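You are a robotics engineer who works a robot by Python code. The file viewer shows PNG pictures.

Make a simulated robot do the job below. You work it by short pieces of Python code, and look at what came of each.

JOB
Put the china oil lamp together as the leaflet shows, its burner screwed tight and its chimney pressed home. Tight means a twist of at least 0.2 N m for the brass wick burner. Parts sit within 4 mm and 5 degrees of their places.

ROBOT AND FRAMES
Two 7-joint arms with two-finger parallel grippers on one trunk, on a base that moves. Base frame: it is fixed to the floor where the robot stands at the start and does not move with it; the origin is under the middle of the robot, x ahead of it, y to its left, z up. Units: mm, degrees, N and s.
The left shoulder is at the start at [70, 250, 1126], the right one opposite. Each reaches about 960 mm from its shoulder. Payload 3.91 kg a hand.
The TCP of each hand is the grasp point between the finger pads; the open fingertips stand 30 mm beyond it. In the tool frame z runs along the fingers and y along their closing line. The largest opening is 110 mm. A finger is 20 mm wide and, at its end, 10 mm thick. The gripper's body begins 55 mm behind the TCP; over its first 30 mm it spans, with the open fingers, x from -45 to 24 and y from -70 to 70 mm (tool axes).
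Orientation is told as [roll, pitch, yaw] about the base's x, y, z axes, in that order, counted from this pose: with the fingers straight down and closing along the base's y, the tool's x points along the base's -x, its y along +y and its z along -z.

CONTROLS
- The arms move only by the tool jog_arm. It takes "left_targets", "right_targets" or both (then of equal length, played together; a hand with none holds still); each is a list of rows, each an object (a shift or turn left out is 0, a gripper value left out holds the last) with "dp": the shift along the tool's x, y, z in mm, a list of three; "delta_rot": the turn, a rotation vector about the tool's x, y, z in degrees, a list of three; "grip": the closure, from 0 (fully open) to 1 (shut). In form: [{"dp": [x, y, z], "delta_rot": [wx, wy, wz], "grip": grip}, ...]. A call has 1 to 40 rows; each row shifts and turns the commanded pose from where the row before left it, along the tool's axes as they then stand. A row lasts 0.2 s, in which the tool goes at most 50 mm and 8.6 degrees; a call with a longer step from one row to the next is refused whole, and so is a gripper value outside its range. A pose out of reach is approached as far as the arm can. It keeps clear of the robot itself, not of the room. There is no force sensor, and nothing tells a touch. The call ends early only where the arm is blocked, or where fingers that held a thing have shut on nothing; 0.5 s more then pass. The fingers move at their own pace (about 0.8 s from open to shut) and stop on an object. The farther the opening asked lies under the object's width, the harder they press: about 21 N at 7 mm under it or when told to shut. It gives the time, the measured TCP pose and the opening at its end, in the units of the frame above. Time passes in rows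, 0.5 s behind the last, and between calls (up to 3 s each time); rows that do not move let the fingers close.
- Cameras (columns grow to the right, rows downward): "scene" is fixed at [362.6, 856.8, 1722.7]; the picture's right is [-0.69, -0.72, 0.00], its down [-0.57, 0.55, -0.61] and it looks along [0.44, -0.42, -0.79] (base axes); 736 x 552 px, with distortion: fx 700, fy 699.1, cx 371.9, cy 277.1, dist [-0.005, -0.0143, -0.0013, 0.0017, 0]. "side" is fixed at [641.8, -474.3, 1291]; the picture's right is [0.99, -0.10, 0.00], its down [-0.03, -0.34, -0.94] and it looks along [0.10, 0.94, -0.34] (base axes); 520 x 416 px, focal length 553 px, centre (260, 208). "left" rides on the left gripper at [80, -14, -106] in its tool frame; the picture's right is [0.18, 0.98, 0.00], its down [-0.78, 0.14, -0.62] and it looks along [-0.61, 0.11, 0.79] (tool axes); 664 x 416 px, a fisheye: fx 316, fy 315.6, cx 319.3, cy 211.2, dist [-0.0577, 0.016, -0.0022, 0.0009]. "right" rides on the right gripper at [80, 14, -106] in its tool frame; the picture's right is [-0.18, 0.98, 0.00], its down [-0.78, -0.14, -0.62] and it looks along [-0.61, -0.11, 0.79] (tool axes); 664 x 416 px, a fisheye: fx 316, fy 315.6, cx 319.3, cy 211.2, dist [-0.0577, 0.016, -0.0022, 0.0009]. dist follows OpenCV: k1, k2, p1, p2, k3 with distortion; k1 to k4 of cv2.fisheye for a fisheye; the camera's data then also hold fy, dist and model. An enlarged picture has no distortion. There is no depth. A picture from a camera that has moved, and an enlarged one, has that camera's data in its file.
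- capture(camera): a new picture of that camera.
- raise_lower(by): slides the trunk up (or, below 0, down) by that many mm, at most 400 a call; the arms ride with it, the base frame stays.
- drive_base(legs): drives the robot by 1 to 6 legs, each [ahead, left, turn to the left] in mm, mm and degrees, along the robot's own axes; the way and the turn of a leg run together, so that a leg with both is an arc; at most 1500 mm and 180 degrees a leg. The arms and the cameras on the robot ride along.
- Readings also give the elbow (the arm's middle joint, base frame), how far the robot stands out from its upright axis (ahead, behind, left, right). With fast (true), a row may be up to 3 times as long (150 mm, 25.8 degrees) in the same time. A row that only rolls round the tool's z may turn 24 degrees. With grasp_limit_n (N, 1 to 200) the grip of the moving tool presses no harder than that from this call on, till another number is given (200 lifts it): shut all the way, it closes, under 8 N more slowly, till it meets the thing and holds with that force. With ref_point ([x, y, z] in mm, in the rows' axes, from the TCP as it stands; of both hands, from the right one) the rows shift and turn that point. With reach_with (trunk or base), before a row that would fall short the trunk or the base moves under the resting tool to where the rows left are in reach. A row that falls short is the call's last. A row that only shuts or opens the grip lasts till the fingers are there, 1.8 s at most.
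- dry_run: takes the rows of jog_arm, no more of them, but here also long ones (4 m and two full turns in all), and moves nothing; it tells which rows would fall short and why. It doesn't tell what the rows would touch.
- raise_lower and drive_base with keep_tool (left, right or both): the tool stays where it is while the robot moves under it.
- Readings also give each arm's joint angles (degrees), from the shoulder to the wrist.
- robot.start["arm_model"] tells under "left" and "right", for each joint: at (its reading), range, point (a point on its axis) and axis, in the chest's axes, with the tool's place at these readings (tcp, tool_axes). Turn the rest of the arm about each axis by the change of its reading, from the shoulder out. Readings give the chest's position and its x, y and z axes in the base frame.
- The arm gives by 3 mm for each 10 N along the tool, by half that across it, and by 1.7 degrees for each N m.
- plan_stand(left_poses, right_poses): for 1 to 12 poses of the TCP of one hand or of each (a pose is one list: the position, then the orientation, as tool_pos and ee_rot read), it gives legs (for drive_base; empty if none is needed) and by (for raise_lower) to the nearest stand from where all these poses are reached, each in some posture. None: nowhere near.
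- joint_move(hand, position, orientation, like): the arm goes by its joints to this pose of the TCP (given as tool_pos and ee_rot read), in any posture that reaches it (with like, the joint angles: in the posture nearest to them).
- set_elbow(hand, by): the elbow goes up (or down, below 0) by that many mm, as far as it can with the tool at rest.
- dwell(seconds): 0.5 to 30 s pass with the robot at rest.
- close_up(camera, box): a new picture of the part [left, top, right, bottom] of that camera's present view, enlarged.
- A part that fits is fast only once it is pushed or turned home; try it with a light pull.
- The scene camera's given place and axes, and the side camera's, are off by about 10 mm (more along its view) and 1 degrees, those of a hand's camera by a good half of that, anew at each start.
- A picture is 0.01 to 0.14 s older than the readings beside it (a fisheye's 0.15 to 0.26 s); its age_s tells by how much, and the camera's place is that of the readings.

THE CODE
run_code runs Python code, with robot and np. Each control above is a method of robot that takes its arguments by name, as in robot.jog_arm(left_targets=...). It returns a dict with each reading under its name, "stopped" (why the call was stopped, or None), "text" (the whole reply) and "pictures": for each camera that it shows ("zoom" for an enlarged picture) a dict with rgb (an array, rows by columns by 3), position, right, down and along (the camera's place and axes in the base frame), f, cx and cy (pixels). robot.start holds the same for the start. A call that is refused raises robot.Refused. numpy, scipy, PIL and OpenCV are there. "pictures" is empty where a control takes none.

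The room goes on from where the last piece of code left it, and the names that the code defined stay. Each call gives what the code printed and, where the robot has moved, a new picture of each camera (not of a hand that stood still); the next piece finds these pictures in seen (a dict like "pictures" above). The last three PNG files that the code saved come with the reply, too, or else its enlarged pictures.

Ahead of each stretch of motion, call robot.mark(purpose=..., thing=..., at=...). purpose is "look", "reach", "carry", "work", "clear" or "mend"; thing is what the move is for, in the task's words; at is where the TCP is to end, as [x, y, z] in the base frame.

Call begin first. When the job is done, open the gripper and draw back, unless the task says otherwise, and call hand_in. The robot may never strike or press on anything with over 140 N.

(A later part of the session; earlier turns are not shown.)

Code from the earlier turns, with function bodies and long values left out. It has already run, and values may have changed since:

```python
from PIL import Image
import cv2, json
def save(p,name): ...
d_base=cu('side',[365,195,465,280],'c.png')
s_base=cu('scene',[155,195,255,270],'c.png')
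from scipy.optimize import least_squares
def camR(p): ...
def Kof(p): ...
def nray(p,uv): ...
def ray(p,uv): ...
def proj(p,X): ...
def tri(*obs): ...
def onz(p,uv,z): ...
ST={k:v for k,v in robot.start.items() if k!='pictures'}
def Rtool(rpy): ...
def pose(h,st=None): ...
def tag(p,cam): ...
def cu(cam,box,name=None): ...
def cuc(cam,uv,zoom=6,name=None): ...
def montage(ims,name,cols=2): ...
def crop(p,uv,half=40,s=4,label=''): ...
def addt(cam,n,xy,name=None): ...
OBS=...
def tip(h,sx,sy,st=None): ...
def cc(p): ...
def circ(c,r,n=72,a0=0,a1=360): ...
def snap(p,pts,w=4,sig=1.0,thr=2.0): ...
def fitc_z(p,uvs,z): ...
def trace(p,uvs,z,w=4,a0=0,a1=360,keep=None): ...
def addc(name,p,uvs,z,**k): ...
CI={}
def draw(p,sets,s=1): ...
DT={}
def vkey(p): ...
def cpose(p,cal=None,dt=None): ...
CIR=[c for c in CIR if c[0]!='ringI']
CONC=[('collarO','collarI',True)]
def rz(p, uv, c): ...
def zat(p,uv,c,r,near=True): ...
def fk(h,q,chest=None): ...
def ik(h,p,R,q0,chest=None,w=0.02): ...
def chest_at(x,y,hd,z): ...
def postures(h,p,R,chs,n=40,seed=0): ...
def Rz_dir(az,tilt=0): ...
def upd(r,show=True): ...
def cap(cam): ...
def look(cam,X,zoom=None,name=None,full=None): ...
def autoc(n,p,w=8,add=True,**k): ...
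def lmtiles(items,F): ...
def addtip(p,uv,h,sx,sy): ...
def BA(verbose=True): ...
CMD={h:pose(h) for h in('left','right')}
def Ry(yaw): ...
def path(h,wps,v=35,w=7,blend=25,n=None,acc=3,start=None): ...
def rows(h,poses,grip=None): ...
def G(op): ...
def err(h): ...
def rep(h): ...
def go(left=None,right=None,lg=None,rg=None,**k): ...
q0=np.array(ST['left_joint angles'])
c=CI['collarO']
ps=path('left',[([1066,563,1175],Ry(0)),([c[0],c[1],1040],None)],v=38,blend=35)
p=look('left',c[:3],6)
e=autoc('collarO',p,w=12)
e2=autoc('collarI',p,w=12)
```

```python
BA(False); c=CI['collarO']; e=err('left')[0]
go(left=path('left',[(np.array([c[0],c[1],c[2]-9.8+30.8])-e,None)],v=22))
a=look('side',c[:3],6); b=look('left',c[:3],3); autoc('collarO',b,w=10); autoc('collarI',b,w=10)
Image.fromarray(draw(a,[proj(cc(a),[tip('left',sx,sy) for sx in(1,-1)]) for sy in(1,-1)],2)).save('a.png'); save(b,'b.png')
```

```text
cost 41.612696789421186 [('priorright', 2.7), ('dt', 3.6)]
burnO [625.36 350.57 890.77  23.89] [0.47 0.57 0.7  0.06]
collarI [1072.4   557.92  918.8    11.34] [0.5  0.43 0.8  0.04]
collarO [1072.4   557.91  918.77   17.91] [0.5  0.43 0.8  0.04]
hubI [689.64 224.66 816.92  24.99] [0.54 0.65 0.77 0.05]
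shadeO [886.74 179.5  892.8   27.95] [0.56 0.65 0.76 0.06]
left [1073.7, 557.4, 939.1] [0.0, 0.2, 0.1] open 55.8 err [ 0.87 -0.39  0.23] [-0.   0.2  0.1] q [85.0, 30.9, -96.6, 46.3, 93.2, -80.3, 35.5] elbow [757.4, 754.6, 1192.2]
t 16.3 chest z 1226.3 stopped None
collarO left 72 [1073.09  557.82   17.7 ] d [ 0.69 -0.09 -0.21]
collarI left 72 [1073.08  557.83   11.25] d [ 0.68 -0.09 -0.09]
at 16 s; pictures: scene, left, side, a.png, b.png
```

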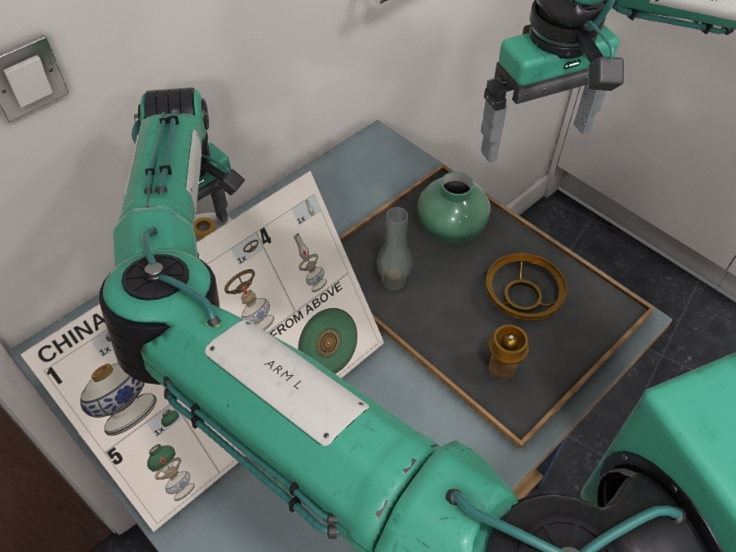

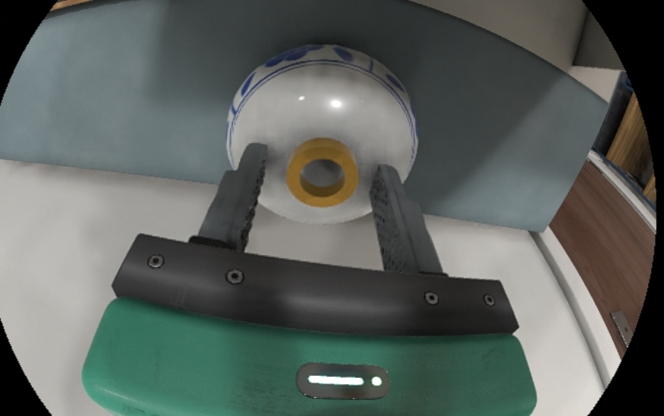

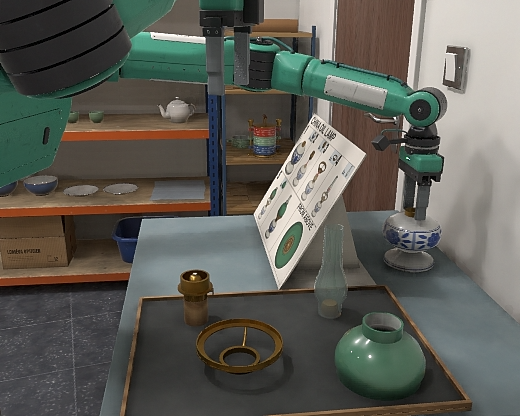

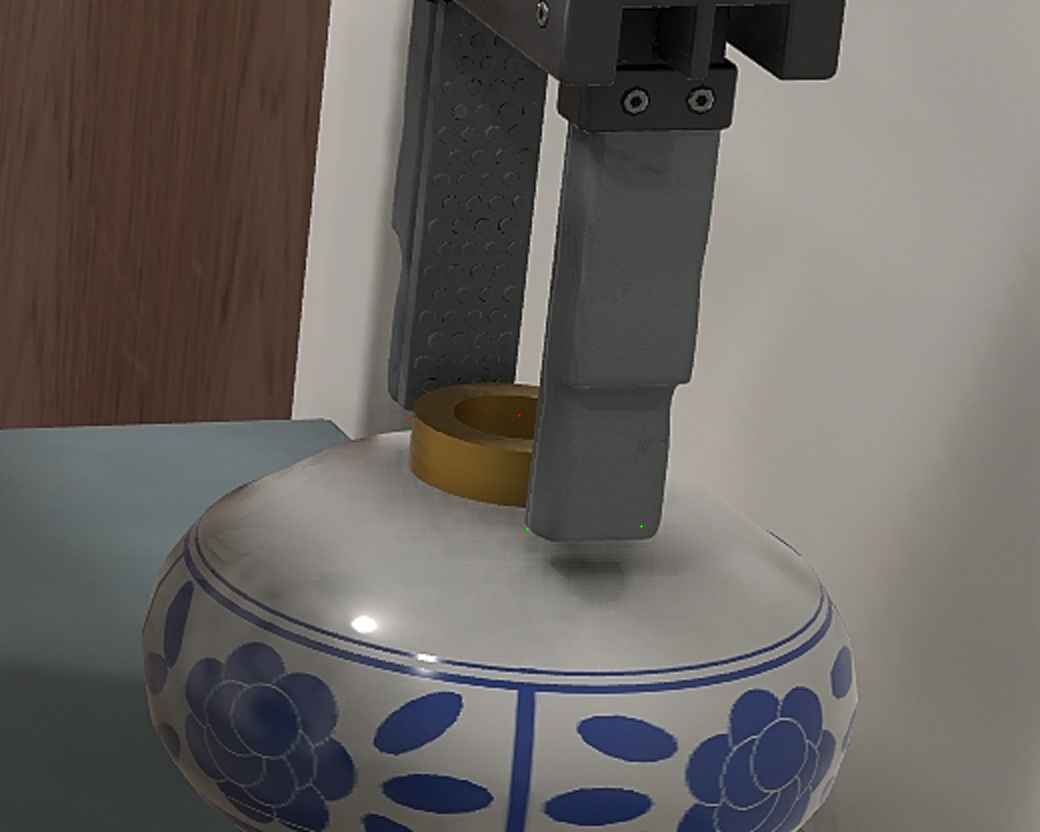

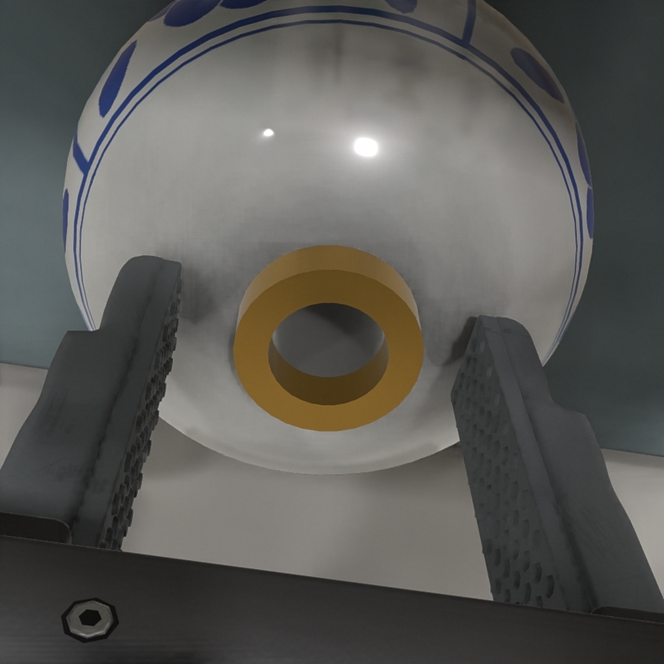

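```python
def hold(h,n=1): return [CMD[h]]*n
def rel(h,d,R=None): return (CMD[h][0]+np.array(d,float),R)
def circ3(p,e,r,c0,tilt=False):
    """3D centre (and tilt) of a circle of known radius from one picture"""
    o,R=cpose(p); D=nray(p,e)@R.T
    def f(x):
        n=np.array([x[3],x[4],1]) if tilt else np.array([0,0,1.]); t=((x[:3]-o)@n)/(D@n)
        return np.linalg.norm(o+D*t[:,None]-x[:3],axis=1)-r
    s=least_squares(f,np.r_[c0[:3],[0,0] if tilt else []],loss='cauchy',f_scale=.1); return s.x[:3],np.degrees(s.x[3:])
def intool(h,X): t,R=pose(h); return R.T@(X-t)
e0=CIR[-2][2]; X,tl=circ3(b,e0,17.9,c,True); print('before',intool('left',X),tl)
go(left=hold('left',2),lg={0:1.0})
robot.mark(purpose='carry',thing='china oil lamp base',at=[650,520,939])
go(left=path('left',[rel('left',[0,0,20])],v=6,acc=2))
def inhand(h,ct,r,zoom=3,**k):
    t,R=pose(h); X=t+R@ct; p=look(h,X,zoom); e,x=trace(p,proj(cc(p),circ(X,r,12)),X[2],w=k.pop('w',12),**k); X,tl=circ3(p,e,r,X,True); print('in hand',intool(h,X),'tilt',tl,len(e),'world',X); return p,e,X
ct=np.array([0.3,0.3,21.5])
p,e,X=inhand('left',ct,17.9); Image.fromarray(draw(p,[e])).save('b.png')
a=look('side',X-[0,0,60],4,'a.png')
```

```text
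before [-0.41  0.61 21.86] [-0.01 -0.12]
left [1073.5, 557.8, 939.4] [0.0, 0.2, 0.2] open 34.5 err [0.67 0.01 0.53] [-0.   0.2  0.2] q [85.0, 30.9, -96.5, 46.3, 93.2, -80.5, 35.5] elbow [757.4, 754.6, 1192.2]
t 17.0 chest z 1226.4 stopped None
left [1073.1, 557.4, 959.3] [0.0, 0.2, 0.1] open 0.0 err [ 0.27 -0.39  0.43] [-0.   0.2  0.1] q [86.4, 31.5, -95.7, 47.6, 92.9, -82.3, 36.0] elbow [756.5, 755.1, 1203.8]
t 18.8 chest z 1226.4 stopped stopped in row 6 (left hand): the held thing left the tool; the commanded pose is now the measured one
time_s: 18.8
left_tool_pos: [1073.1, 557.4, 959.3]
left_ee_rot: [0.0, 0.2, 0.1]
left_opening: 0.0
left_joint angles: [86.4, 31.5, -95.7, 47.6, 92.9, -82.3, 36.0]
left_elbow: [756.5, 755.1, 1203.8]
right_tool_pos: [683.3, 315.1, 1225.7]
right_ee_rot: [-0.1, 0.2, -20.1]
right_opening: 109.8
right_joint angles: [98.4, 16.5, -70.8, 99.6, -78.0, 109.7, -93.5]
right_elbow: [522.9, 8.0, 1290.1]
left joints allow a turn about the tool's z of: [200.0, -130.0]
trunk travel left (down, up): [-661.0, 279.0]
robot x, y, heading: [212.0, 488.4, -20.3]
stands out: [832.0, 290.0, 513.0, 415.0]
chest position: [218.3, 484.8, 1226.4]
chest axes: [[0.9399, -0.3414, -0.0045], [0.3414, 0.9399, -0.0009], [0.0046, -0.0007, 1.0]]
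stopped in row 6 (left hand): the held thing left the tool; the commanded pose is now the measured one
Traceback (most recent call last):
  File "code24", line 15, in <module>
    go(left=path('left',[rel('left',[0,0,20])],v=6,acc=2))
    ~~^^^^^^^^^^^^^^^^^^^^^^^^^^^^^^^^^^^^^^^^^^^^^^^^^^^^
  File "code19", line 42, in go
    if r['stopped']: print(r['text']); raise RuntimeError('stopped')
                                       ^^^^^^^^^^^^^^^^^^^^^^^^^^^^^
RuntimeError: stopped
at 19 s; pictures: scene, left, side
```

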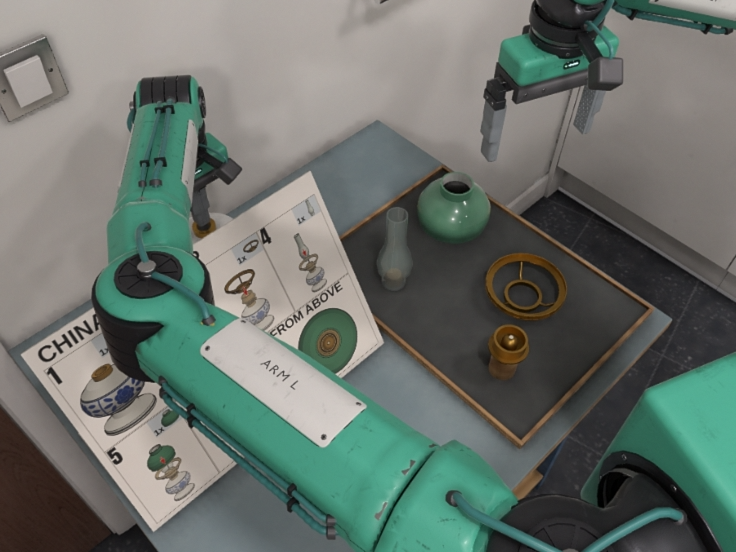

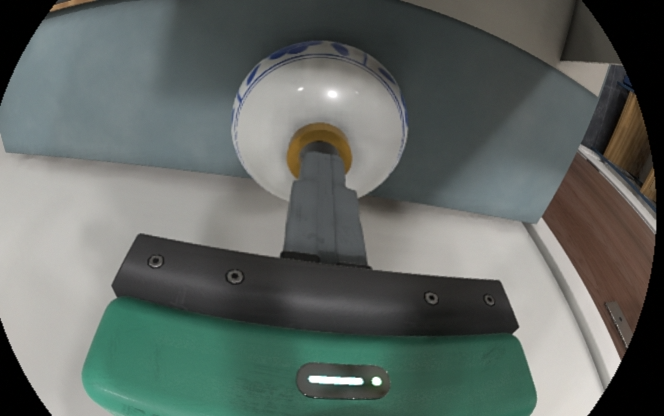

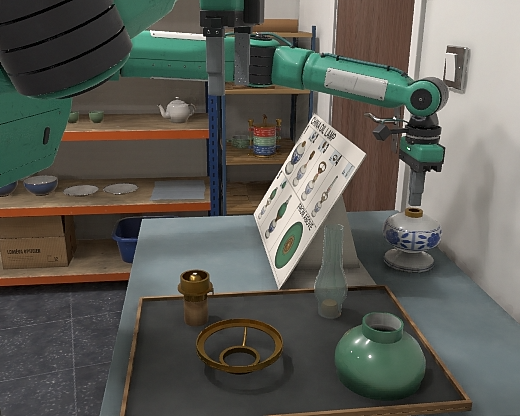

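```python
CMD['left']=pose('left')
d2=cu('side',[365,195,465,280])
def g(p): return cv2.cvtColor(np.asarray(p['rgb']).astype(np.uint8),cv2.COLOR_RGB2GRAY).astype(np.float32)
def shift(A,B,box):
    x0,y0,x1,y1=box; W=np.eye(2,3,dtype=np.float32)
    cc_,W=cv2.findTransformECC(g(A)[y0:y1,x0:x1],g(B)[y0:y1,x0:x1],W,cv2.MOTION_TRANSLATION,(3,200,1e-7)); return np.round(W[:,2],3).tolist(),round(cc_,3)
print('pattern',shift(d_base,d2,(110,165,385,275)),'foot',shift(d_base,d2,(110,320,350,385)),'door',shift(d_base,d2,(0,0,190,100)),'mm/px',1150/d2['f'])
montage([d_base,d2],'a.png')
p=look('left',c[:3],3,'b.png')
```

```text
pattern ([-1.152999997138977, 0.8690000176429749], 0.955) foot ([1.1649999618530273, 1.3049999475479126], 0.956) door ([0.04899999871850014, 0.09600000083446503], 0.997) mm/px 0.4247460757156048
at 19 s; pictures: a.png, b.png
```

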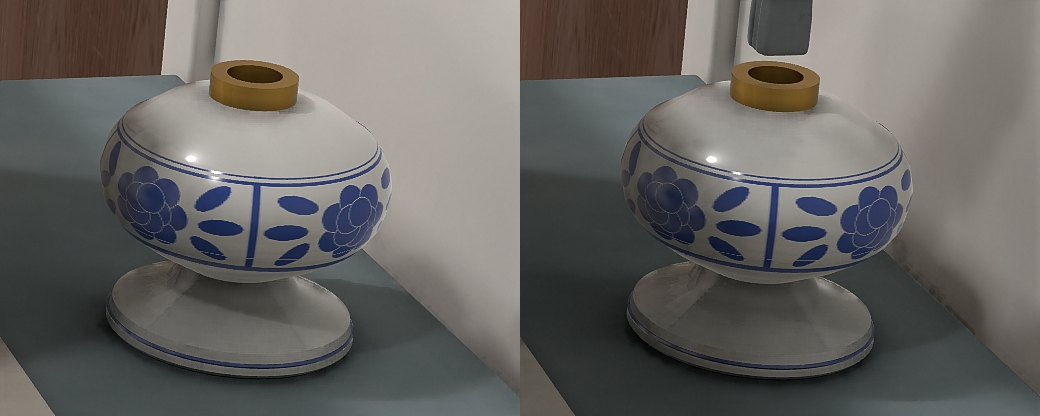

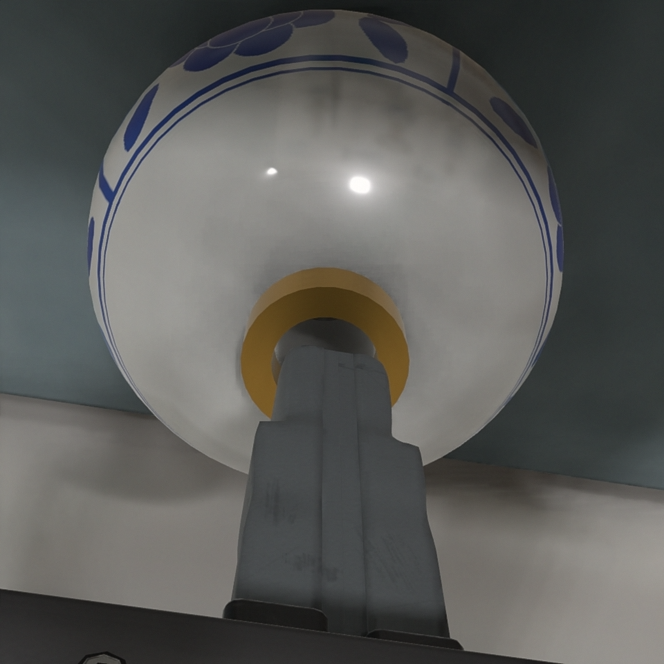

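```python
FL=cap('left');FS=cap('scene');FD=cap('side');FR=cap('right')
a=cu('scene',[470,0,650,135]); b=cu('scene',[0,20,140,125]); d=cu('side',[360,30,490,134]); e_=cuc('right',(628,300),7)
d3=cu('side',[360,110,480,206])
montage([a,b,d,e_],'a.png'); Image.fromarray(draw(d3,[],2)).save('b.png')
pics1=(a,b,d,e_,d3)
q=np.array(ST['left_joint angles'])
for P,yaw in (([625,351,903],0),([690,225,840],-14),([854,354,965],-20),([887,180,908],-40),([1073,557,1220],0),([1073,557,975],100),([1073,557,975],-120)):
    q1,e1=ik('left',np.array(P,float),Ry(yaw),q); print(P,yaw,q1.round(),round(e1,1),fk('left',q1)[2][3].round())
```

```text
[625, 351, 903] 0 [ 76.  22. -96. 114.  73. -85. 113.] 0.0 [ 754.  696. 1131.]
[690, 225, 840] -14 [  75.    6. -100.   83.   76.  -77.   86.] 0.0 [ 734.  582. 1119.]
[854, 354, 965] -20 [ 87.  25. -97.  84.  89. -82.  59.] 0.0 [ 765.  710. 1208.]
[887, 180, 908] -40 [ 82.  -7. -97.  36.  90. -79.  24.] 0.0 [ 708.  497. 1166.]
[1073, 557, 1220] 0 [ 106.   26.  -93.   36.   96. -103.   31.] 0.0 [ 753.  723. 1324.]
[1073, 557, 975] 100 [ 88.  31. -97.  46.  94. -83. 135.] 0.0 [ 761.  752. 1210.]
[1073, 557, 975] -120 [ 87.  31. -95.  46.  92. -84. -85.] 0.0 [ 761.  753. 1206.]
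at 19 s; pictures: a.png, b.png
```

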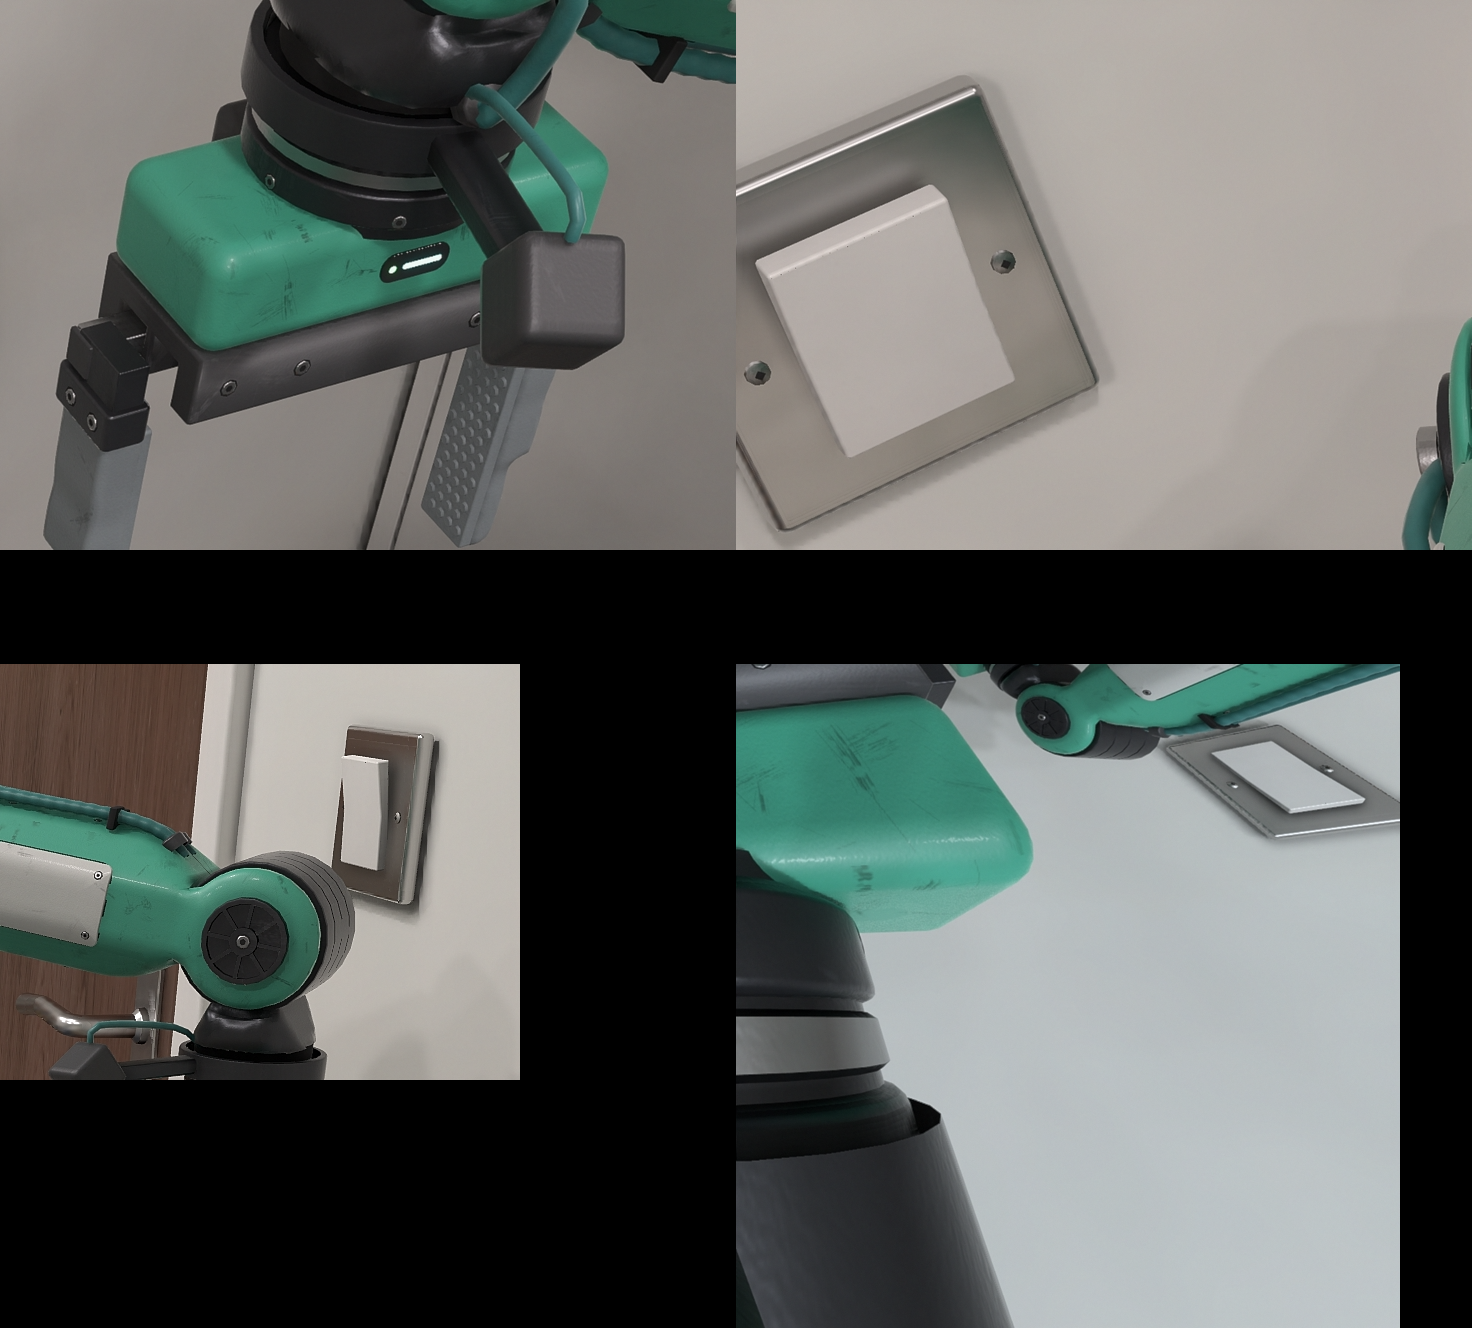

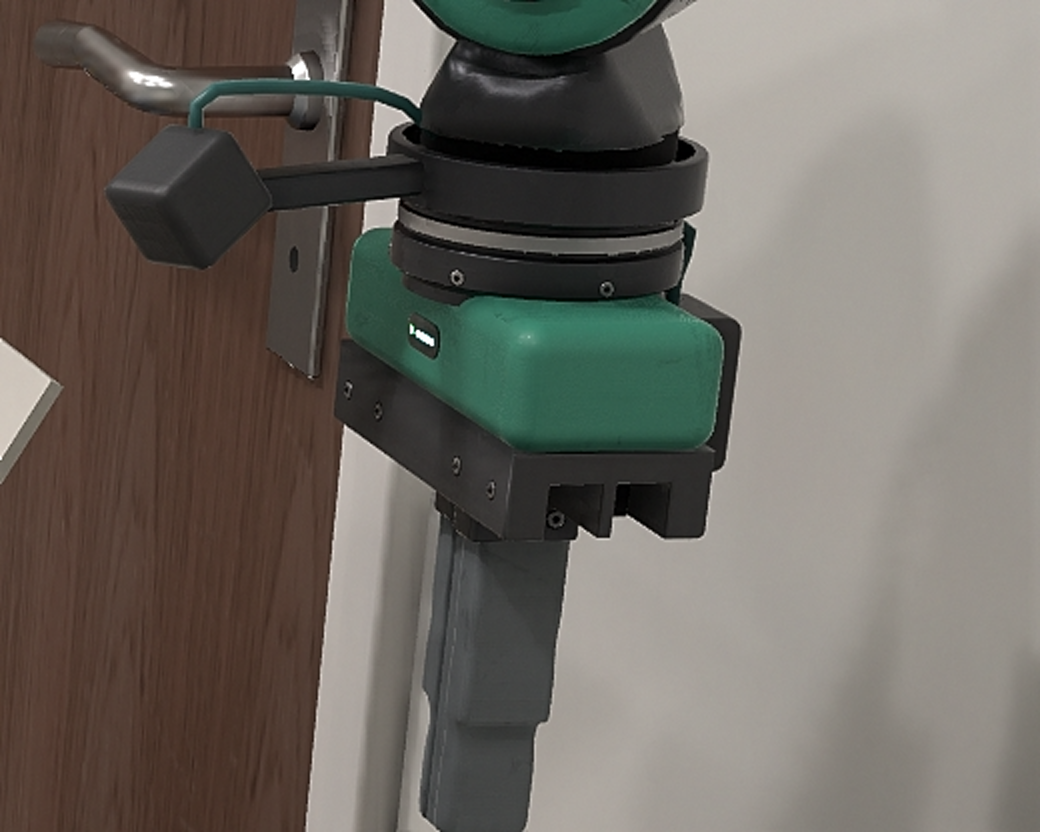

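```python
a,b,d,e_,d3=pics1
print('switch screw',tri((cc(b),(1003-736,262)),(cc(d),(398,818-664)),(cc(e_),(1232-736,786-664))))
cb=CI['burnO']
L=path('left',[([1062,553,1150],Ry(0)),([800,440,1160],None),([cb[0],cb[1],1060],None),([cb[0],cb[1],985],None)],v=42,blend=32)
CMD['right']=pose('right')
Rr=path('right',[([450,0,1200],Ry(-35))],v=42); Rr+= [Rr[-1]]*(len(L)-len(Rr))
print(len(L),np.array([p for p,_ in L]).round().tolist())
t=robot.dry_run(left_targets=rows('left',L),right_targets=rows('right',Rr))['text'];print(t)
if 'every row' in t:
    robot.mark(purpose='reach',thing='brass wick burner',at=[float(cb[0]),float(cb[1]),903])
    go(left=L,right=Rr,lg={3:G(70)})
    p=look('left',cb[:3],5); e=autoc('burnO',p,w=12); Image.fromarray(draw(p,[e])).save('a.png')
```

```text
switch screw (array([1177.37,  654.78, 1194.35]), [0.9, 1.4, 2.0])
22 [[1073.0, 557.0, 966.0], [1072.0, 557.0, 986.0], [1070.0, 556.0, 1020.0], [1067.0, 555.0, 1061.0], [1064.0, 554.0, 1100.0], [1055.0, 550.0, 1133.0], [1030.0, 539.0, 1149.0], [995.0, 524.0, 1152.0], [958.0, 508.0, 1154.0], [920.0, 492.0, 1155.0], [883.0, 476.0, 1157.0], [846.0, 460.0, 1158.0], [810.0, 444.0, 1155.0], [776.0, 427.0, 1144.0], [743.0, 411.0, 1127.0], [711.0, 394.0, 1109.0], [679.0, 378.0, 1090.0], [649.0, 363.0, 1070.0], [631.0, 353.0, 1042.0], [626.0, 351.0, 1012.0], [625.0, 351.0, 992.0], [625.0, 351.0, 985.0]]
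every row is in reach
left [623.7, 350.8, 984.3] [0.0, 0.1, 0.1] open 70.2 err [-1.66  0.23 -0.7 ] [-0.   0.1  0.1] q [92.0, 21.8, -100.1, 117.9, 87.1, -80.8, 116.2] elbow [767.8, 692.5, 1236.8]
right [449.5, -0.5, 1200.2] [-0.1, 0.0, -35.0] open 109.8 err [-0.5 -0.5  0.2] [-0.08  0.06 -0.  ] q [103.6, 78.6, -74.5, 127.7, -69.4, 110.7, -111.8] elbow [147.7, -171.8, 1254.8]
t 24.4 chest z 1227.6 stopped None
burnO left 70 [624.2  349.35  23.73] d [-1.15 -1.22 -0.17]
at 24 s; pictures: scene, right, left, side, a.png
```

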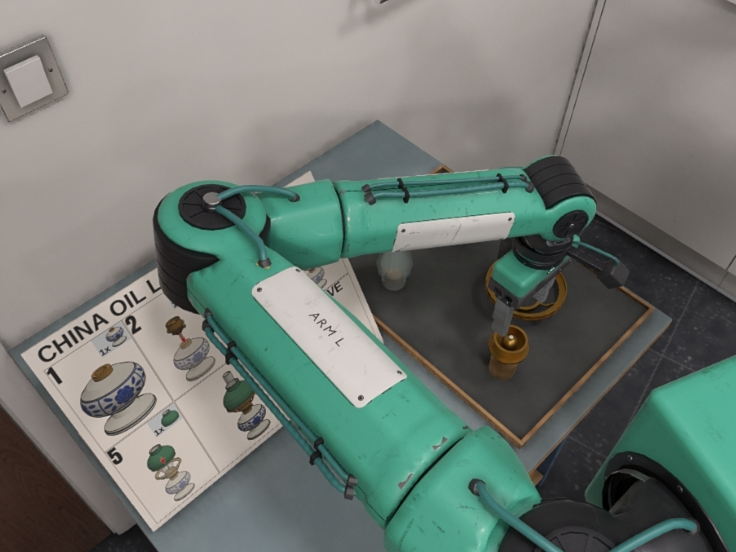

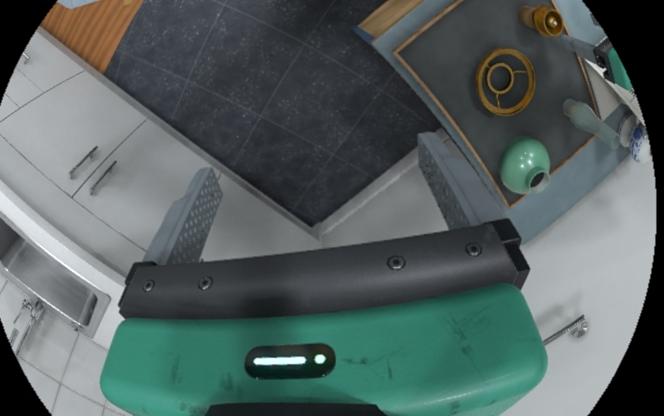

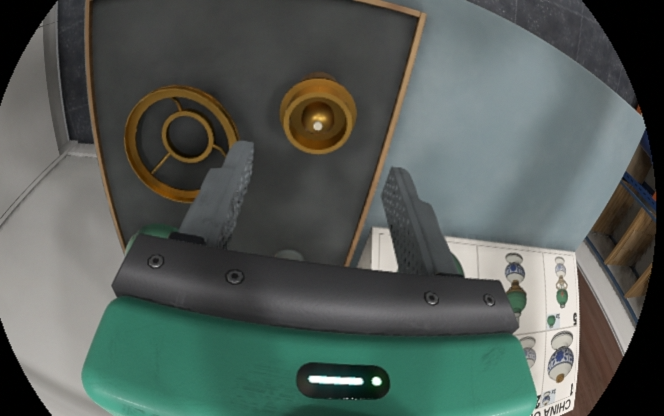

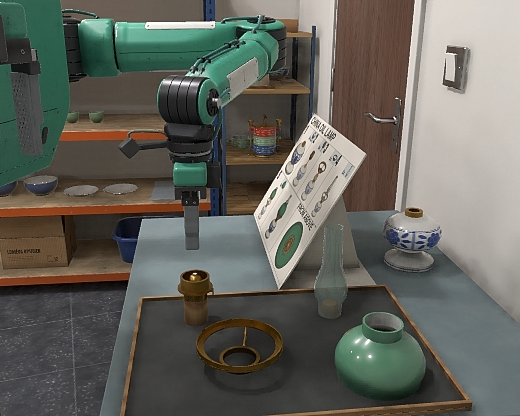

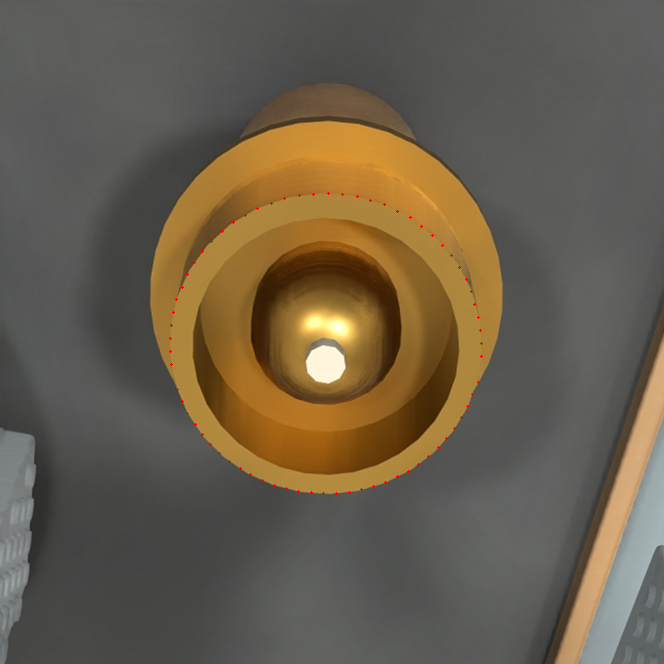

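```python
OBS.append(('wick',p,(325.5,364.5)))
p2=look('left',CI['hubI'][:3],4); autoc('hubI',p2,w=6)
BA()
cb=CI['burnO']; X,tl=circ3(p,e,cb[3],cb,True); print(X,tl,intool('left',X))
d=DT[vkey(p)][:3]
tg=cb[:3]-d+[0,0,-19.3+1.8+30]
go(left=path('left',[(tg-err('left')[0]*0.7,None)],v=22))
def inhand(h,ct,r,zoom=3,**k):
    t,R=pose(h); X=t+R@np.array(ct,float); p=look(h,X,zoom); e,x=trace(p,proj(cc(p),circ(X,r,12)),X[2],w=k.pop('w',10),**k); X,tl=circ3(p,e,r,X,True); print('in hand',intool(h,X),'tilt',tl,len(e),'world',X); return p,e,X
p,e,X=inhand('left',[0,0,12.5],cb[3]); Image.fromarray(draw(p,[e])).save('b.png')
a=look('side',cb[:3],6,'a.png')
```

```text
hubI left 72 [687.85 224.21  24.77] d [-1.79 -0.45 -0.22]
cost 48.07658097709967 [('priorright', 2.7), ('dt', 4.4)]
scene [-10.61  -0.14  -2.08   0.18  -0.16  -0.95] [1.09 1.   0.83 0.06 0.06 0.04]
side [-0.3  -5.71 -3.46  0.41  0.34 -0.46] [1.01 0.82 1.05 0.03 0.05 0.05]
left [-1.26  0.83 -5.93 -0.46  0.3  -0.51] [0.31 0.42 0.64 0.08 0.08 0.07]
right [  3.11   3.49 -10.    -0.58   0.16  -0.  ] [0.36 0.46 0.67 0.1  0.1  0.08]
ex [-0.72  0.29  0.01  9.77  0.94 30.16] [0.66 1.29 0.09 0.11 0.19 0.5 ]
leafTR [ 929.34  450.77 1065.44] [0.39 0.38 0.65]
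leafBR [779.43 447.9  805.48] [0.4  0.39 0.74]
trayNL [524.14 427.78 813.61] [0.59 0.71 0.84]
left [ 433.9  522.2 1160. ] [-0.01  0.2   0.06  0.03 -0.    0.03]
left [623.7 350.8 984.3] [ 0.34  0.45  0.6  -0.05 -0.09  0.03]
left [ 799.7  829.3 1259. ] [-1.03 -0.18 -0.25  0.06  0.03 -0.06]
left [ 853.6  774.5 1200.5] [-0.12  0.04 -0.13  0.02  0.05 -0.01]
left [1072.1  558.5 1040.9] [ 0.6   0.22 -0.06  0.02 -0.04  0.  ]
left [1073.7  557.4  939.1] [-0.51 -0.17  0.07 -0.   -0.    0.  ]
right [ 500.5    1.9 1125.6] [-0.03 -0.17  0.04  0.09 -0.08 -0.03]
right [ 683.5  315.1 1226. ] [-1.23 -1.71  0.03 -0.09  0.1  -0.01]
burnO [625.16 349.84 890.09  23.94] [0.37 0.41 0.66 0.05]
collarI [1073.08  557.79  918.09   11.37] [0.43 0.34 0.71 0.03]
collarO [1073.08  557.79  918.06   17.94] [0.43 0.34 0.71 0.04]
hubI [689.63 223.72 816.05  25.02] [0.43 0.47 0.7  0.05]
shadeO [887.18 178.56 892.07  28.01] [0.47 0.47 0.7  0.06]
[625.2  349.83 890.03] [-0.06 -0.1 ] [-1.66 -0.97 94.27]
left [625.8, 349.4, 902.2] [0.1, 0.1, 0.1] open 70.2 err [-0.19  0.18 -0.27] [0.1 0.1 0.1] q [85.3, 20.4, -106.1, 114.5, 78.3, -75.8, 116.2] elbow [762.7, 680.8, 1188.9]
t 26.2 chest z 1225.3 stopped None
in hand [-0.05 -0.54 13.57] tilt [-0.16 -0.08] 70 world [625.83 348.88 888.63]
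at 26 s; pictures: scene, left, side, b.png, a.png
```

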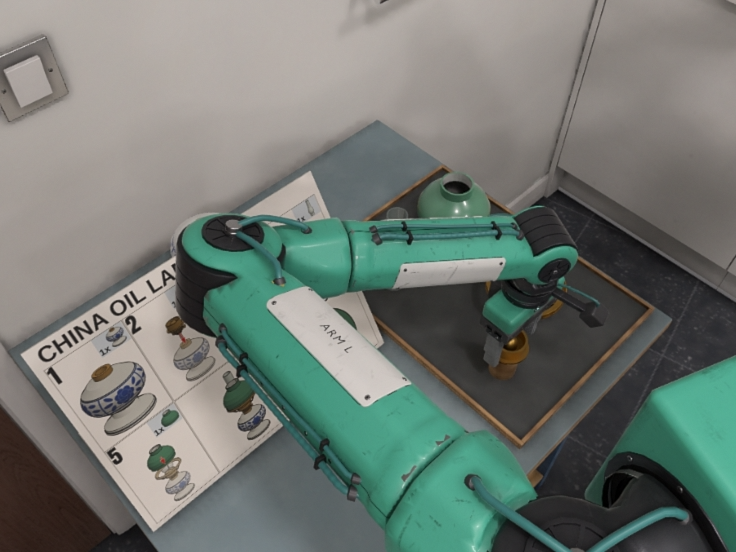

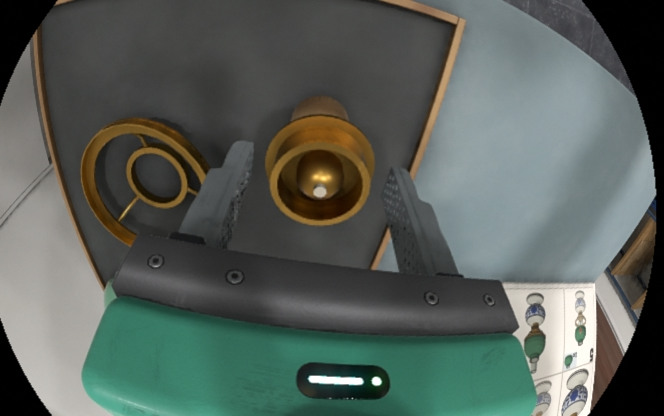

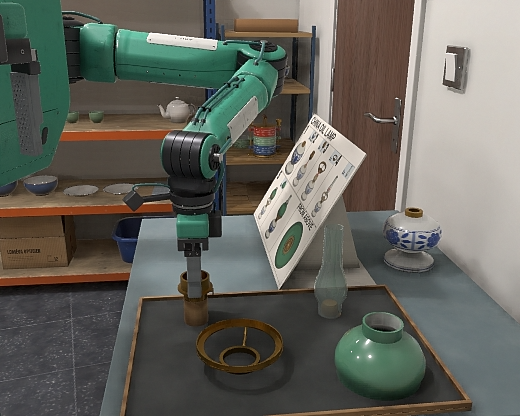

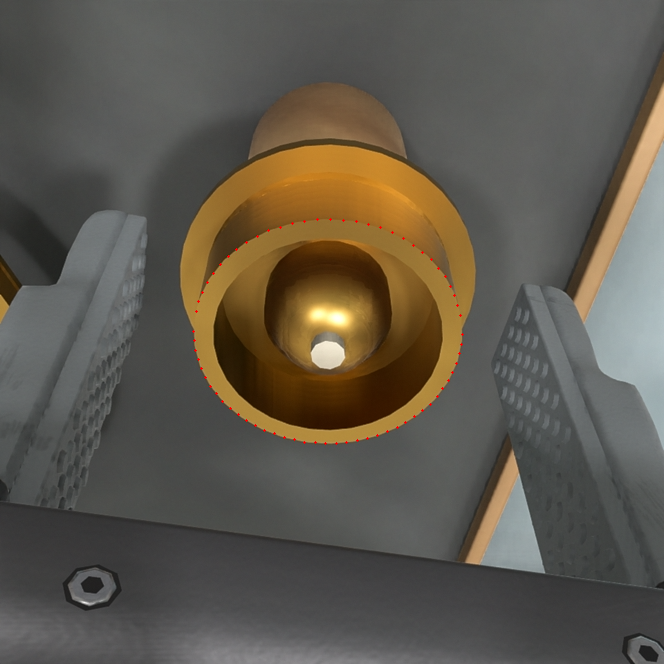

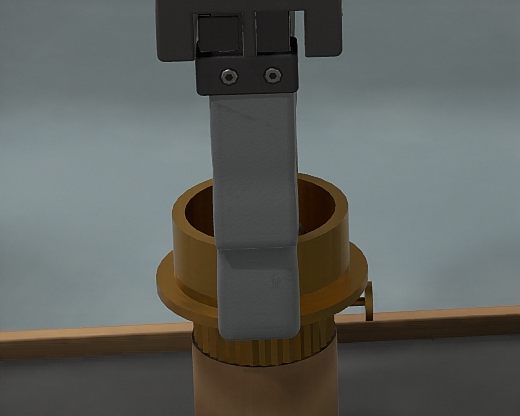

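```python
CIR.append(('burnO',p,e)); OBS.append(('wick',p,(327.7,355)))
p2=look('left',CI['hubI'][:3],3); autoc('hubI',p2,w=6)
go(left=hold('left',3),lg={0:1.0})
assert 43<ST['left_opening']<49
p,e,X=inhand('left',[0,0,13.5],cb[3])
robot.mark(purpose='carry',thing='brass wick burner',at=[1073,557,975])
go(left=path('left',[rel('left',[0,0,70])],v=16,acc=3))
p,e,X=inhand('left',[0,0,13.5],cb[3])
a=look('side',X-[0,0,45],5); Image.fromarray(draw(a,[],2)).save('a.png')
```

```text
hubI left 72 [689.2  223.52  24.8 ] d [-0.43 -0.19 -0.22]
left [625.5, 349.8, 901.9] [0.0, 0.0, 0.1] open 47.8 err [-0.49  0.58 -0.57] [0.  0.  0.1] q [85.2, 20.4, -106.2, 114.6, 78.0, -75.8, 116.4] elbow [762.7, 680.8, 1188.9]
t 27.5 chest z 1225.3 stopped None
in hand [-2.77  0.44 19.24] tilt [-0.83 -3.32] 32 world [628.27 350.24 882.66]
left [626.0, 348.2, 973.0] [0.0, 0.0, 0.1] open 47.8 err [ 0.01 -1.02  0.53] [0.  0.  0.1] q [90.9, 21.5, -101.0, 117.4, 85.7, -80.1, 116.3] elbow [764.6, 689.3, 1227.3]
t 29.3 chest z 1226.2 stopped None
in hand [ 1.2   0.67 12.12] tilt [-0.21  0.03] 70 world [624.8  348.87 960.88]
at 29 s; pictures: scene, left, side, a.png
```

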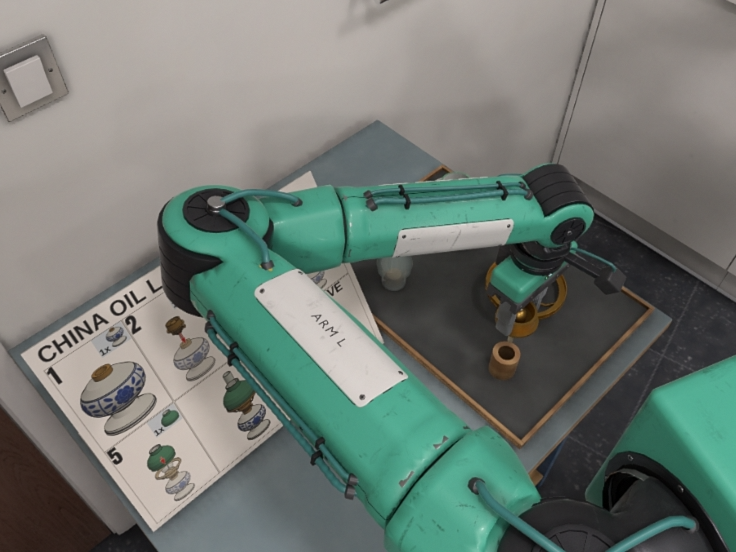

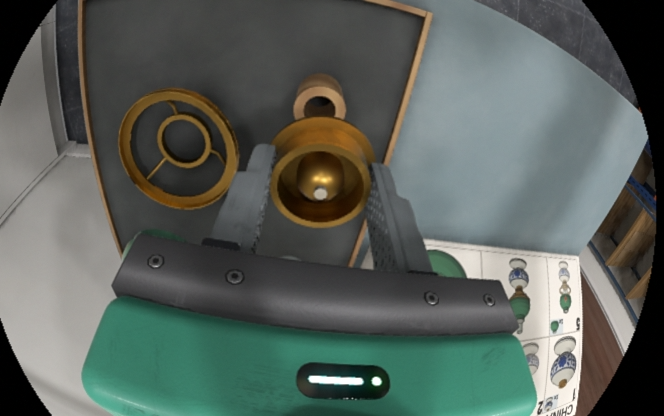

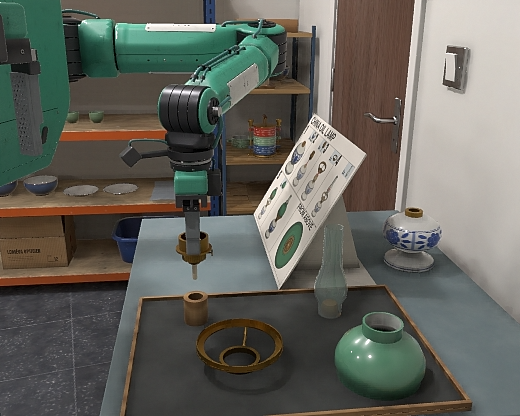

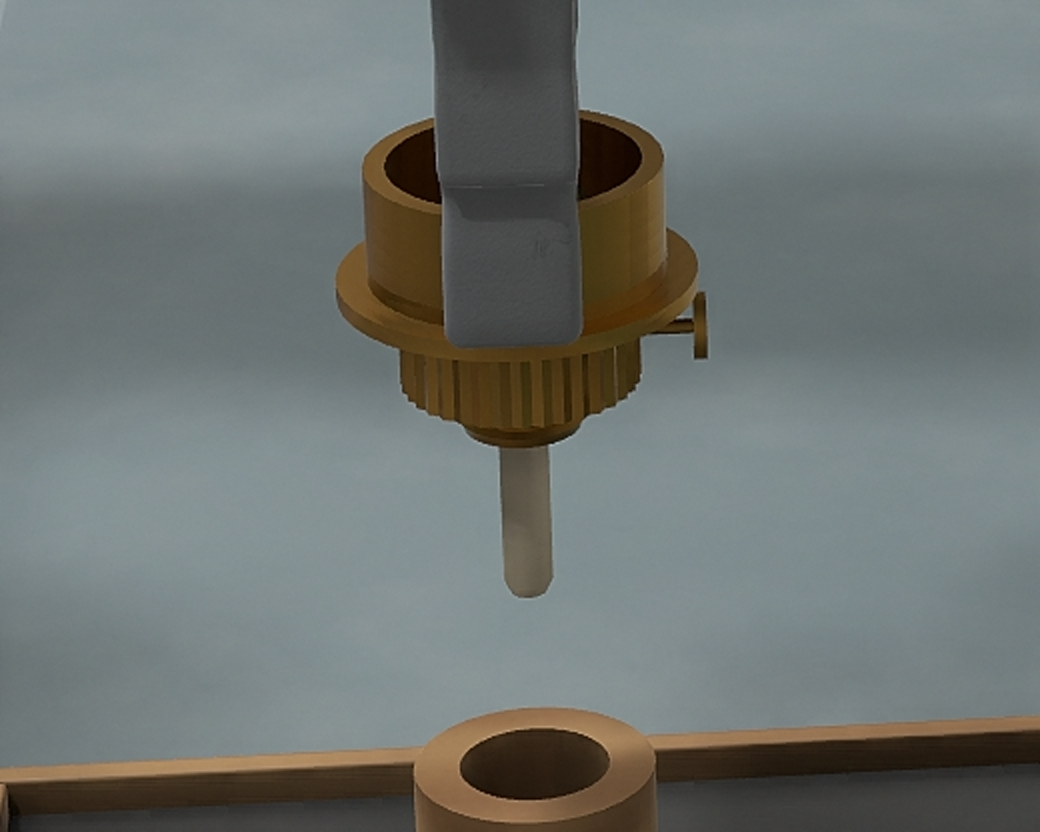

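```python
for n,pp,ee in list(CIR):
    if n=='burnO':
        CI.setdefault('burnI',np.r_[CI['burnO'][:3],20.7]); autoc('burnI',pp,w=4)
CONC.append(('burnO','burnI',True))
BA()
p,e,X=inhand('left',[0,0,13],CI['burnI'][3],w=6)
A=a
def h2(uv): return ((uv[0]+.5)/2-.5,(uv[1]+.5)/2-.5)
print('spigot',rz(A,h2((466,428)),X),rz(A,h2((580,424)),X),zat(A,h2((523,447)),X,9.5),'knurl',zat(A,h2((522,428)),X,19.9),'wick',rz(A,h2((502,575)),X),rz(A,h2((553,575)),X),zat(A,h2((528,598)),X,2.8),'rim',rz(A,h2((362,168)),X),rz(A,h2((663,158)),X))
c=CI['collarO']
ps_=look('scene',c[:3]);pd_=look('side',c[:3])
for n in('collarO','collarI'):
    for pp in (s_base,ps_,d_base,pd_): autoc(n,pp,w=4,add=False)
```

```text
burnI scene 71 [625.14 349.84  20.47] d [-0.03  0.   -0.23]
burnI side 72 [625.17 349.85  20.46] d [ 0.    0.01 -0.24]
burnI right 72 [625.95 349.48  20.47] d [ 0.79 -0.36 -0.23]
burnI left 72 [625.16 349.84  20.48] d [-0.01  0.   -0.22]
burnI left 69 [624.83 348.7   20.23] d [-0.33 -1.14 -0.47]
cost 53.181487597191115 [('priorright', 2.7), ('dt', 4.8), ('wick right', 2.7)]
scene [-10.25  -0.03  -2.32   0.19  -0.18  -0.97] [1.03 0.96 0.79 0.05 0.06 0.04]
side [ 0.2  -5.49 -4.22  0.41  0.32 -0.48] [0.95 0.81 0.93 0.03 0.05 0.04]
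left [-1.23  0.87 -6.18 -0.46  0.3  -0.54] [0.29 0.42 0.61 0.08 0.08 0.07]
right [  3.09   3.46 -10.08  -0.6    0.17  -0.01] [0.36 0.46 0.67 0.1  0.1  0.08]
ex [-0.62 -0.44  0.03  9.78  1.   30.16] [0.62 1.23 0.09 0.11 0.19 0.5 ]
leafTR [ 929.51  450.62 1065.39] [0.38 0.37 0.64]
leafBR [779.56 447.63 805.25] [0.38 0.36 0.71]
trayNL [524.13 427.35 813.38] [0.56 0.67 0.82]
left [ 433.9  522.2 1160. ] [-0.03  0.26  0.01  0.05  0.01  0.04]
left [623.7 350.8 984.3] [ 0.48  0.1   0.3  -0.05 -0.08  0.04]
left [625.8 349.4 902.2] [-0.31  0.63  0.8  -0.03 -0.01 -0.02]
left [ 799.7  829.3 1259. ] [-1.05 -0.21 -0.37  0.08  0.02 -0.05]
left [ 853.6  774.5 1200.5] [-0.13  0.08 -0.15  0.03  0.06 -0.01]
left [1072.1  558.5 1040.9] [ 0.79  0.18 -0.06  0.01 -0.05  0.  ]
left [1073.7  557.4  939.1] [-0.34 -0.25  0.   -0.   -0.    0.  ]
right [ 500.5    1.9 1125.6] [-0.02 -0.21 -0.01  0.08 -0.08 -0.03]
right [ 683.5  315.1 1226. ] [-1.17 -2.01 -0.   -0.09  0.1   0.  ]
burnI [625.24 349.48 889.87  20.47] [0.33 0.35 0.64 0.04]
burnO [625.25 349.47 889.87  23.95] [0.33 0.35 0.64 0.05]
collarI [1073.3   557.74  917.98   11.38] [0.41 0.33 0.68 0.03]
collarO [1073.3   557.73  917.94   17.96] [0.41 0.33 0.68 0.04]
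hubI [689.82 223.3  815.81  25.03] [0.39 0.4  0.68 0.04]
shadeO [887.49 178.2  891.92  28.03] [0.44 0.42 0.67 0.05]
in hand [ 1.33  0.66 11.93] tilt [-0.07  0.01] 70 world [624.67 348.85 961.07]
spigot [  8.7 914. ] [  9.7 913.8] 914.6 knurl 922.8 wick [  3.7 887.2] [  4.6 886.8] 884.2 rim [ 23.6 960.5] [ 24.2 960.2]
collarO scene 71 [1073.31  557.74   17.97] d [0.02 0.01 0.02]
collarO scene 13 [1073.32  557.96   17.54] d [ 0.02  0.23 -0.42]
collarO side 67 [1073.32  557.73   17.97] d [ 0.02 -0.    0.01]
collarO side 68 [1073.3   556.71   17.96] d [ 0.   -1.03  0.  ]
collarI scene 72 [1073.31  557.74   11.42] d [0.01 0.   0.04]
collarI scene 13 [1073.94  557.07   11.44] d [ 0.64 -0.66  0.06]
collarI side 72 [1073.33  557.74   11.33] d [ 0.03 -0.   -0.04]
collarI side 72 [1073.29  556.62   11.34] d [-0.01 -1.12 -0.03]
at 29 s; pictures: 143_zoom.png, 145_zoom.png, 147_zoom.png
```

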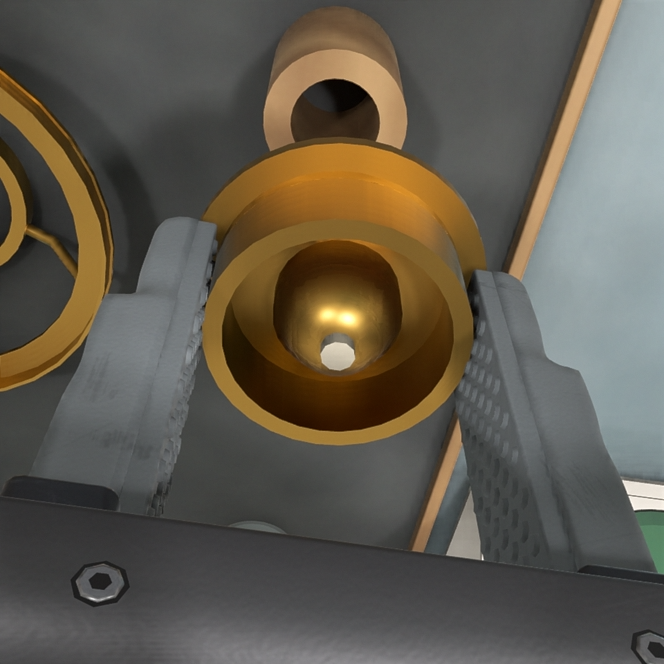

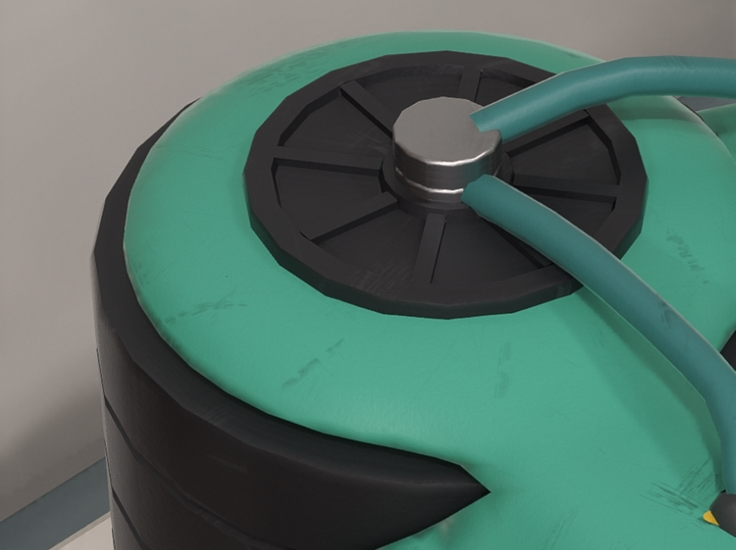

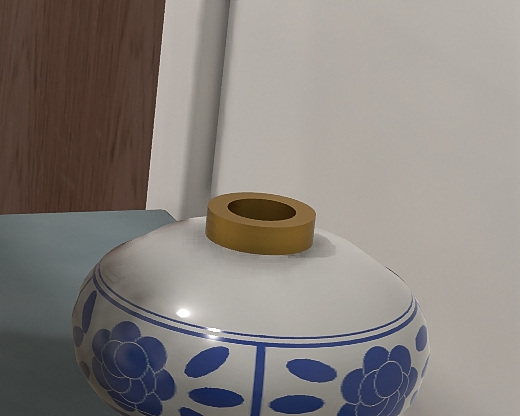

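```python
AX=np.array([1073.3,556.7]); off=np.array([0.6,0.4,0])
def at(z,yaw,off_=None,ax=None):
    R=Ry(yaw); return (np.r_[AX if ax is None else ax,z]-R@(off if off_ is None else off_),R)
L=path('left',[([690,380,1150],Ry(10)),([830,445,1203],Ry(45)),([1064,552,1203],Ry(88)),at(1020,110)],v=36,w=7.5,blend=30)
print(len(L),np.array([p for p,_ in L]).round().tolist())
t=robot.dry_run(left_targets=rows('left',L))['text'];print(t)
if 'every row' in t:
    go(left=L)
    a=look('side',[1073,557,960],5); Image.fromarray(draw(a,[proj(cc(a),[[*AX,z] for z in range(918,1020,6)])],2)).save('a.png')
    p,e,X=inhand('left',[1.3,.6,12],CI['burnI'][3],w=6)
    b=look('scene',[1073,557,950],6); Image.fromarray(draw(b,[proj(cc(b),[[*AX,z] for z in range(918,1020,6)])],1)).save('b.png')
```

```text
26 [[628.0, 350.0, 978.0], [634.0, 353.0, 994.0], [643.0, 358.0, 1021.0], [655.0, 363.0, 1053.0], [667.0, 369.0, 1085.0], [679.0, 375.0, 1117.0], [696.0, 383.0, 1143.0], [720.0, 394.0, 1160.0], [748.0, 407.0, 1172.0], [777.0, 420.0, 1183.0], [806.0, 434.0, 1193.0], [836.0, 448.0, 1200.0], [867.0, 462.0, 1203.0], [899.0, 476.0, 1203.0], [930.0, 491.0, 1203.0], [962.0, 505.0, 1203.0], [993.0, 520.0, 1203.0], [1024.0, 534.0, 1202.0], [1050.0, 545.0, 1195.0], [1063.0, 552.0, 1173.0], [1067.0, 554.0, 1141.0], [1069.0, 555.0, 1107.0], [1071.0, 556.0, 1072.0], [1072.0, 557.0, 1043.0], [1073.0, 557.0, 1026.0], [1073.0, 557.0, 1020.0]]
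every row is in reach
left [1075.4, 557.9, 1019.3] [0.3, -0.2, 109.7] open 47.8 err [ 1.93  0.5  -0.7 ] [ 0.09  0.35 -0.3 ] q [93.3, 31.7, -101.0, 48.1, 98.3, -85.0, 145.4] elbow [760.6, 761.6, 1241.2]
t 35.1 chest z 1225.7 stopped None
in hand [ 3.   -0.18 11.36] tilt [-11.83   3.73] 17 world [1076.51  555.15 1007.93]
at 35 s; pictures: scene, left, side, a.png, b.png
```

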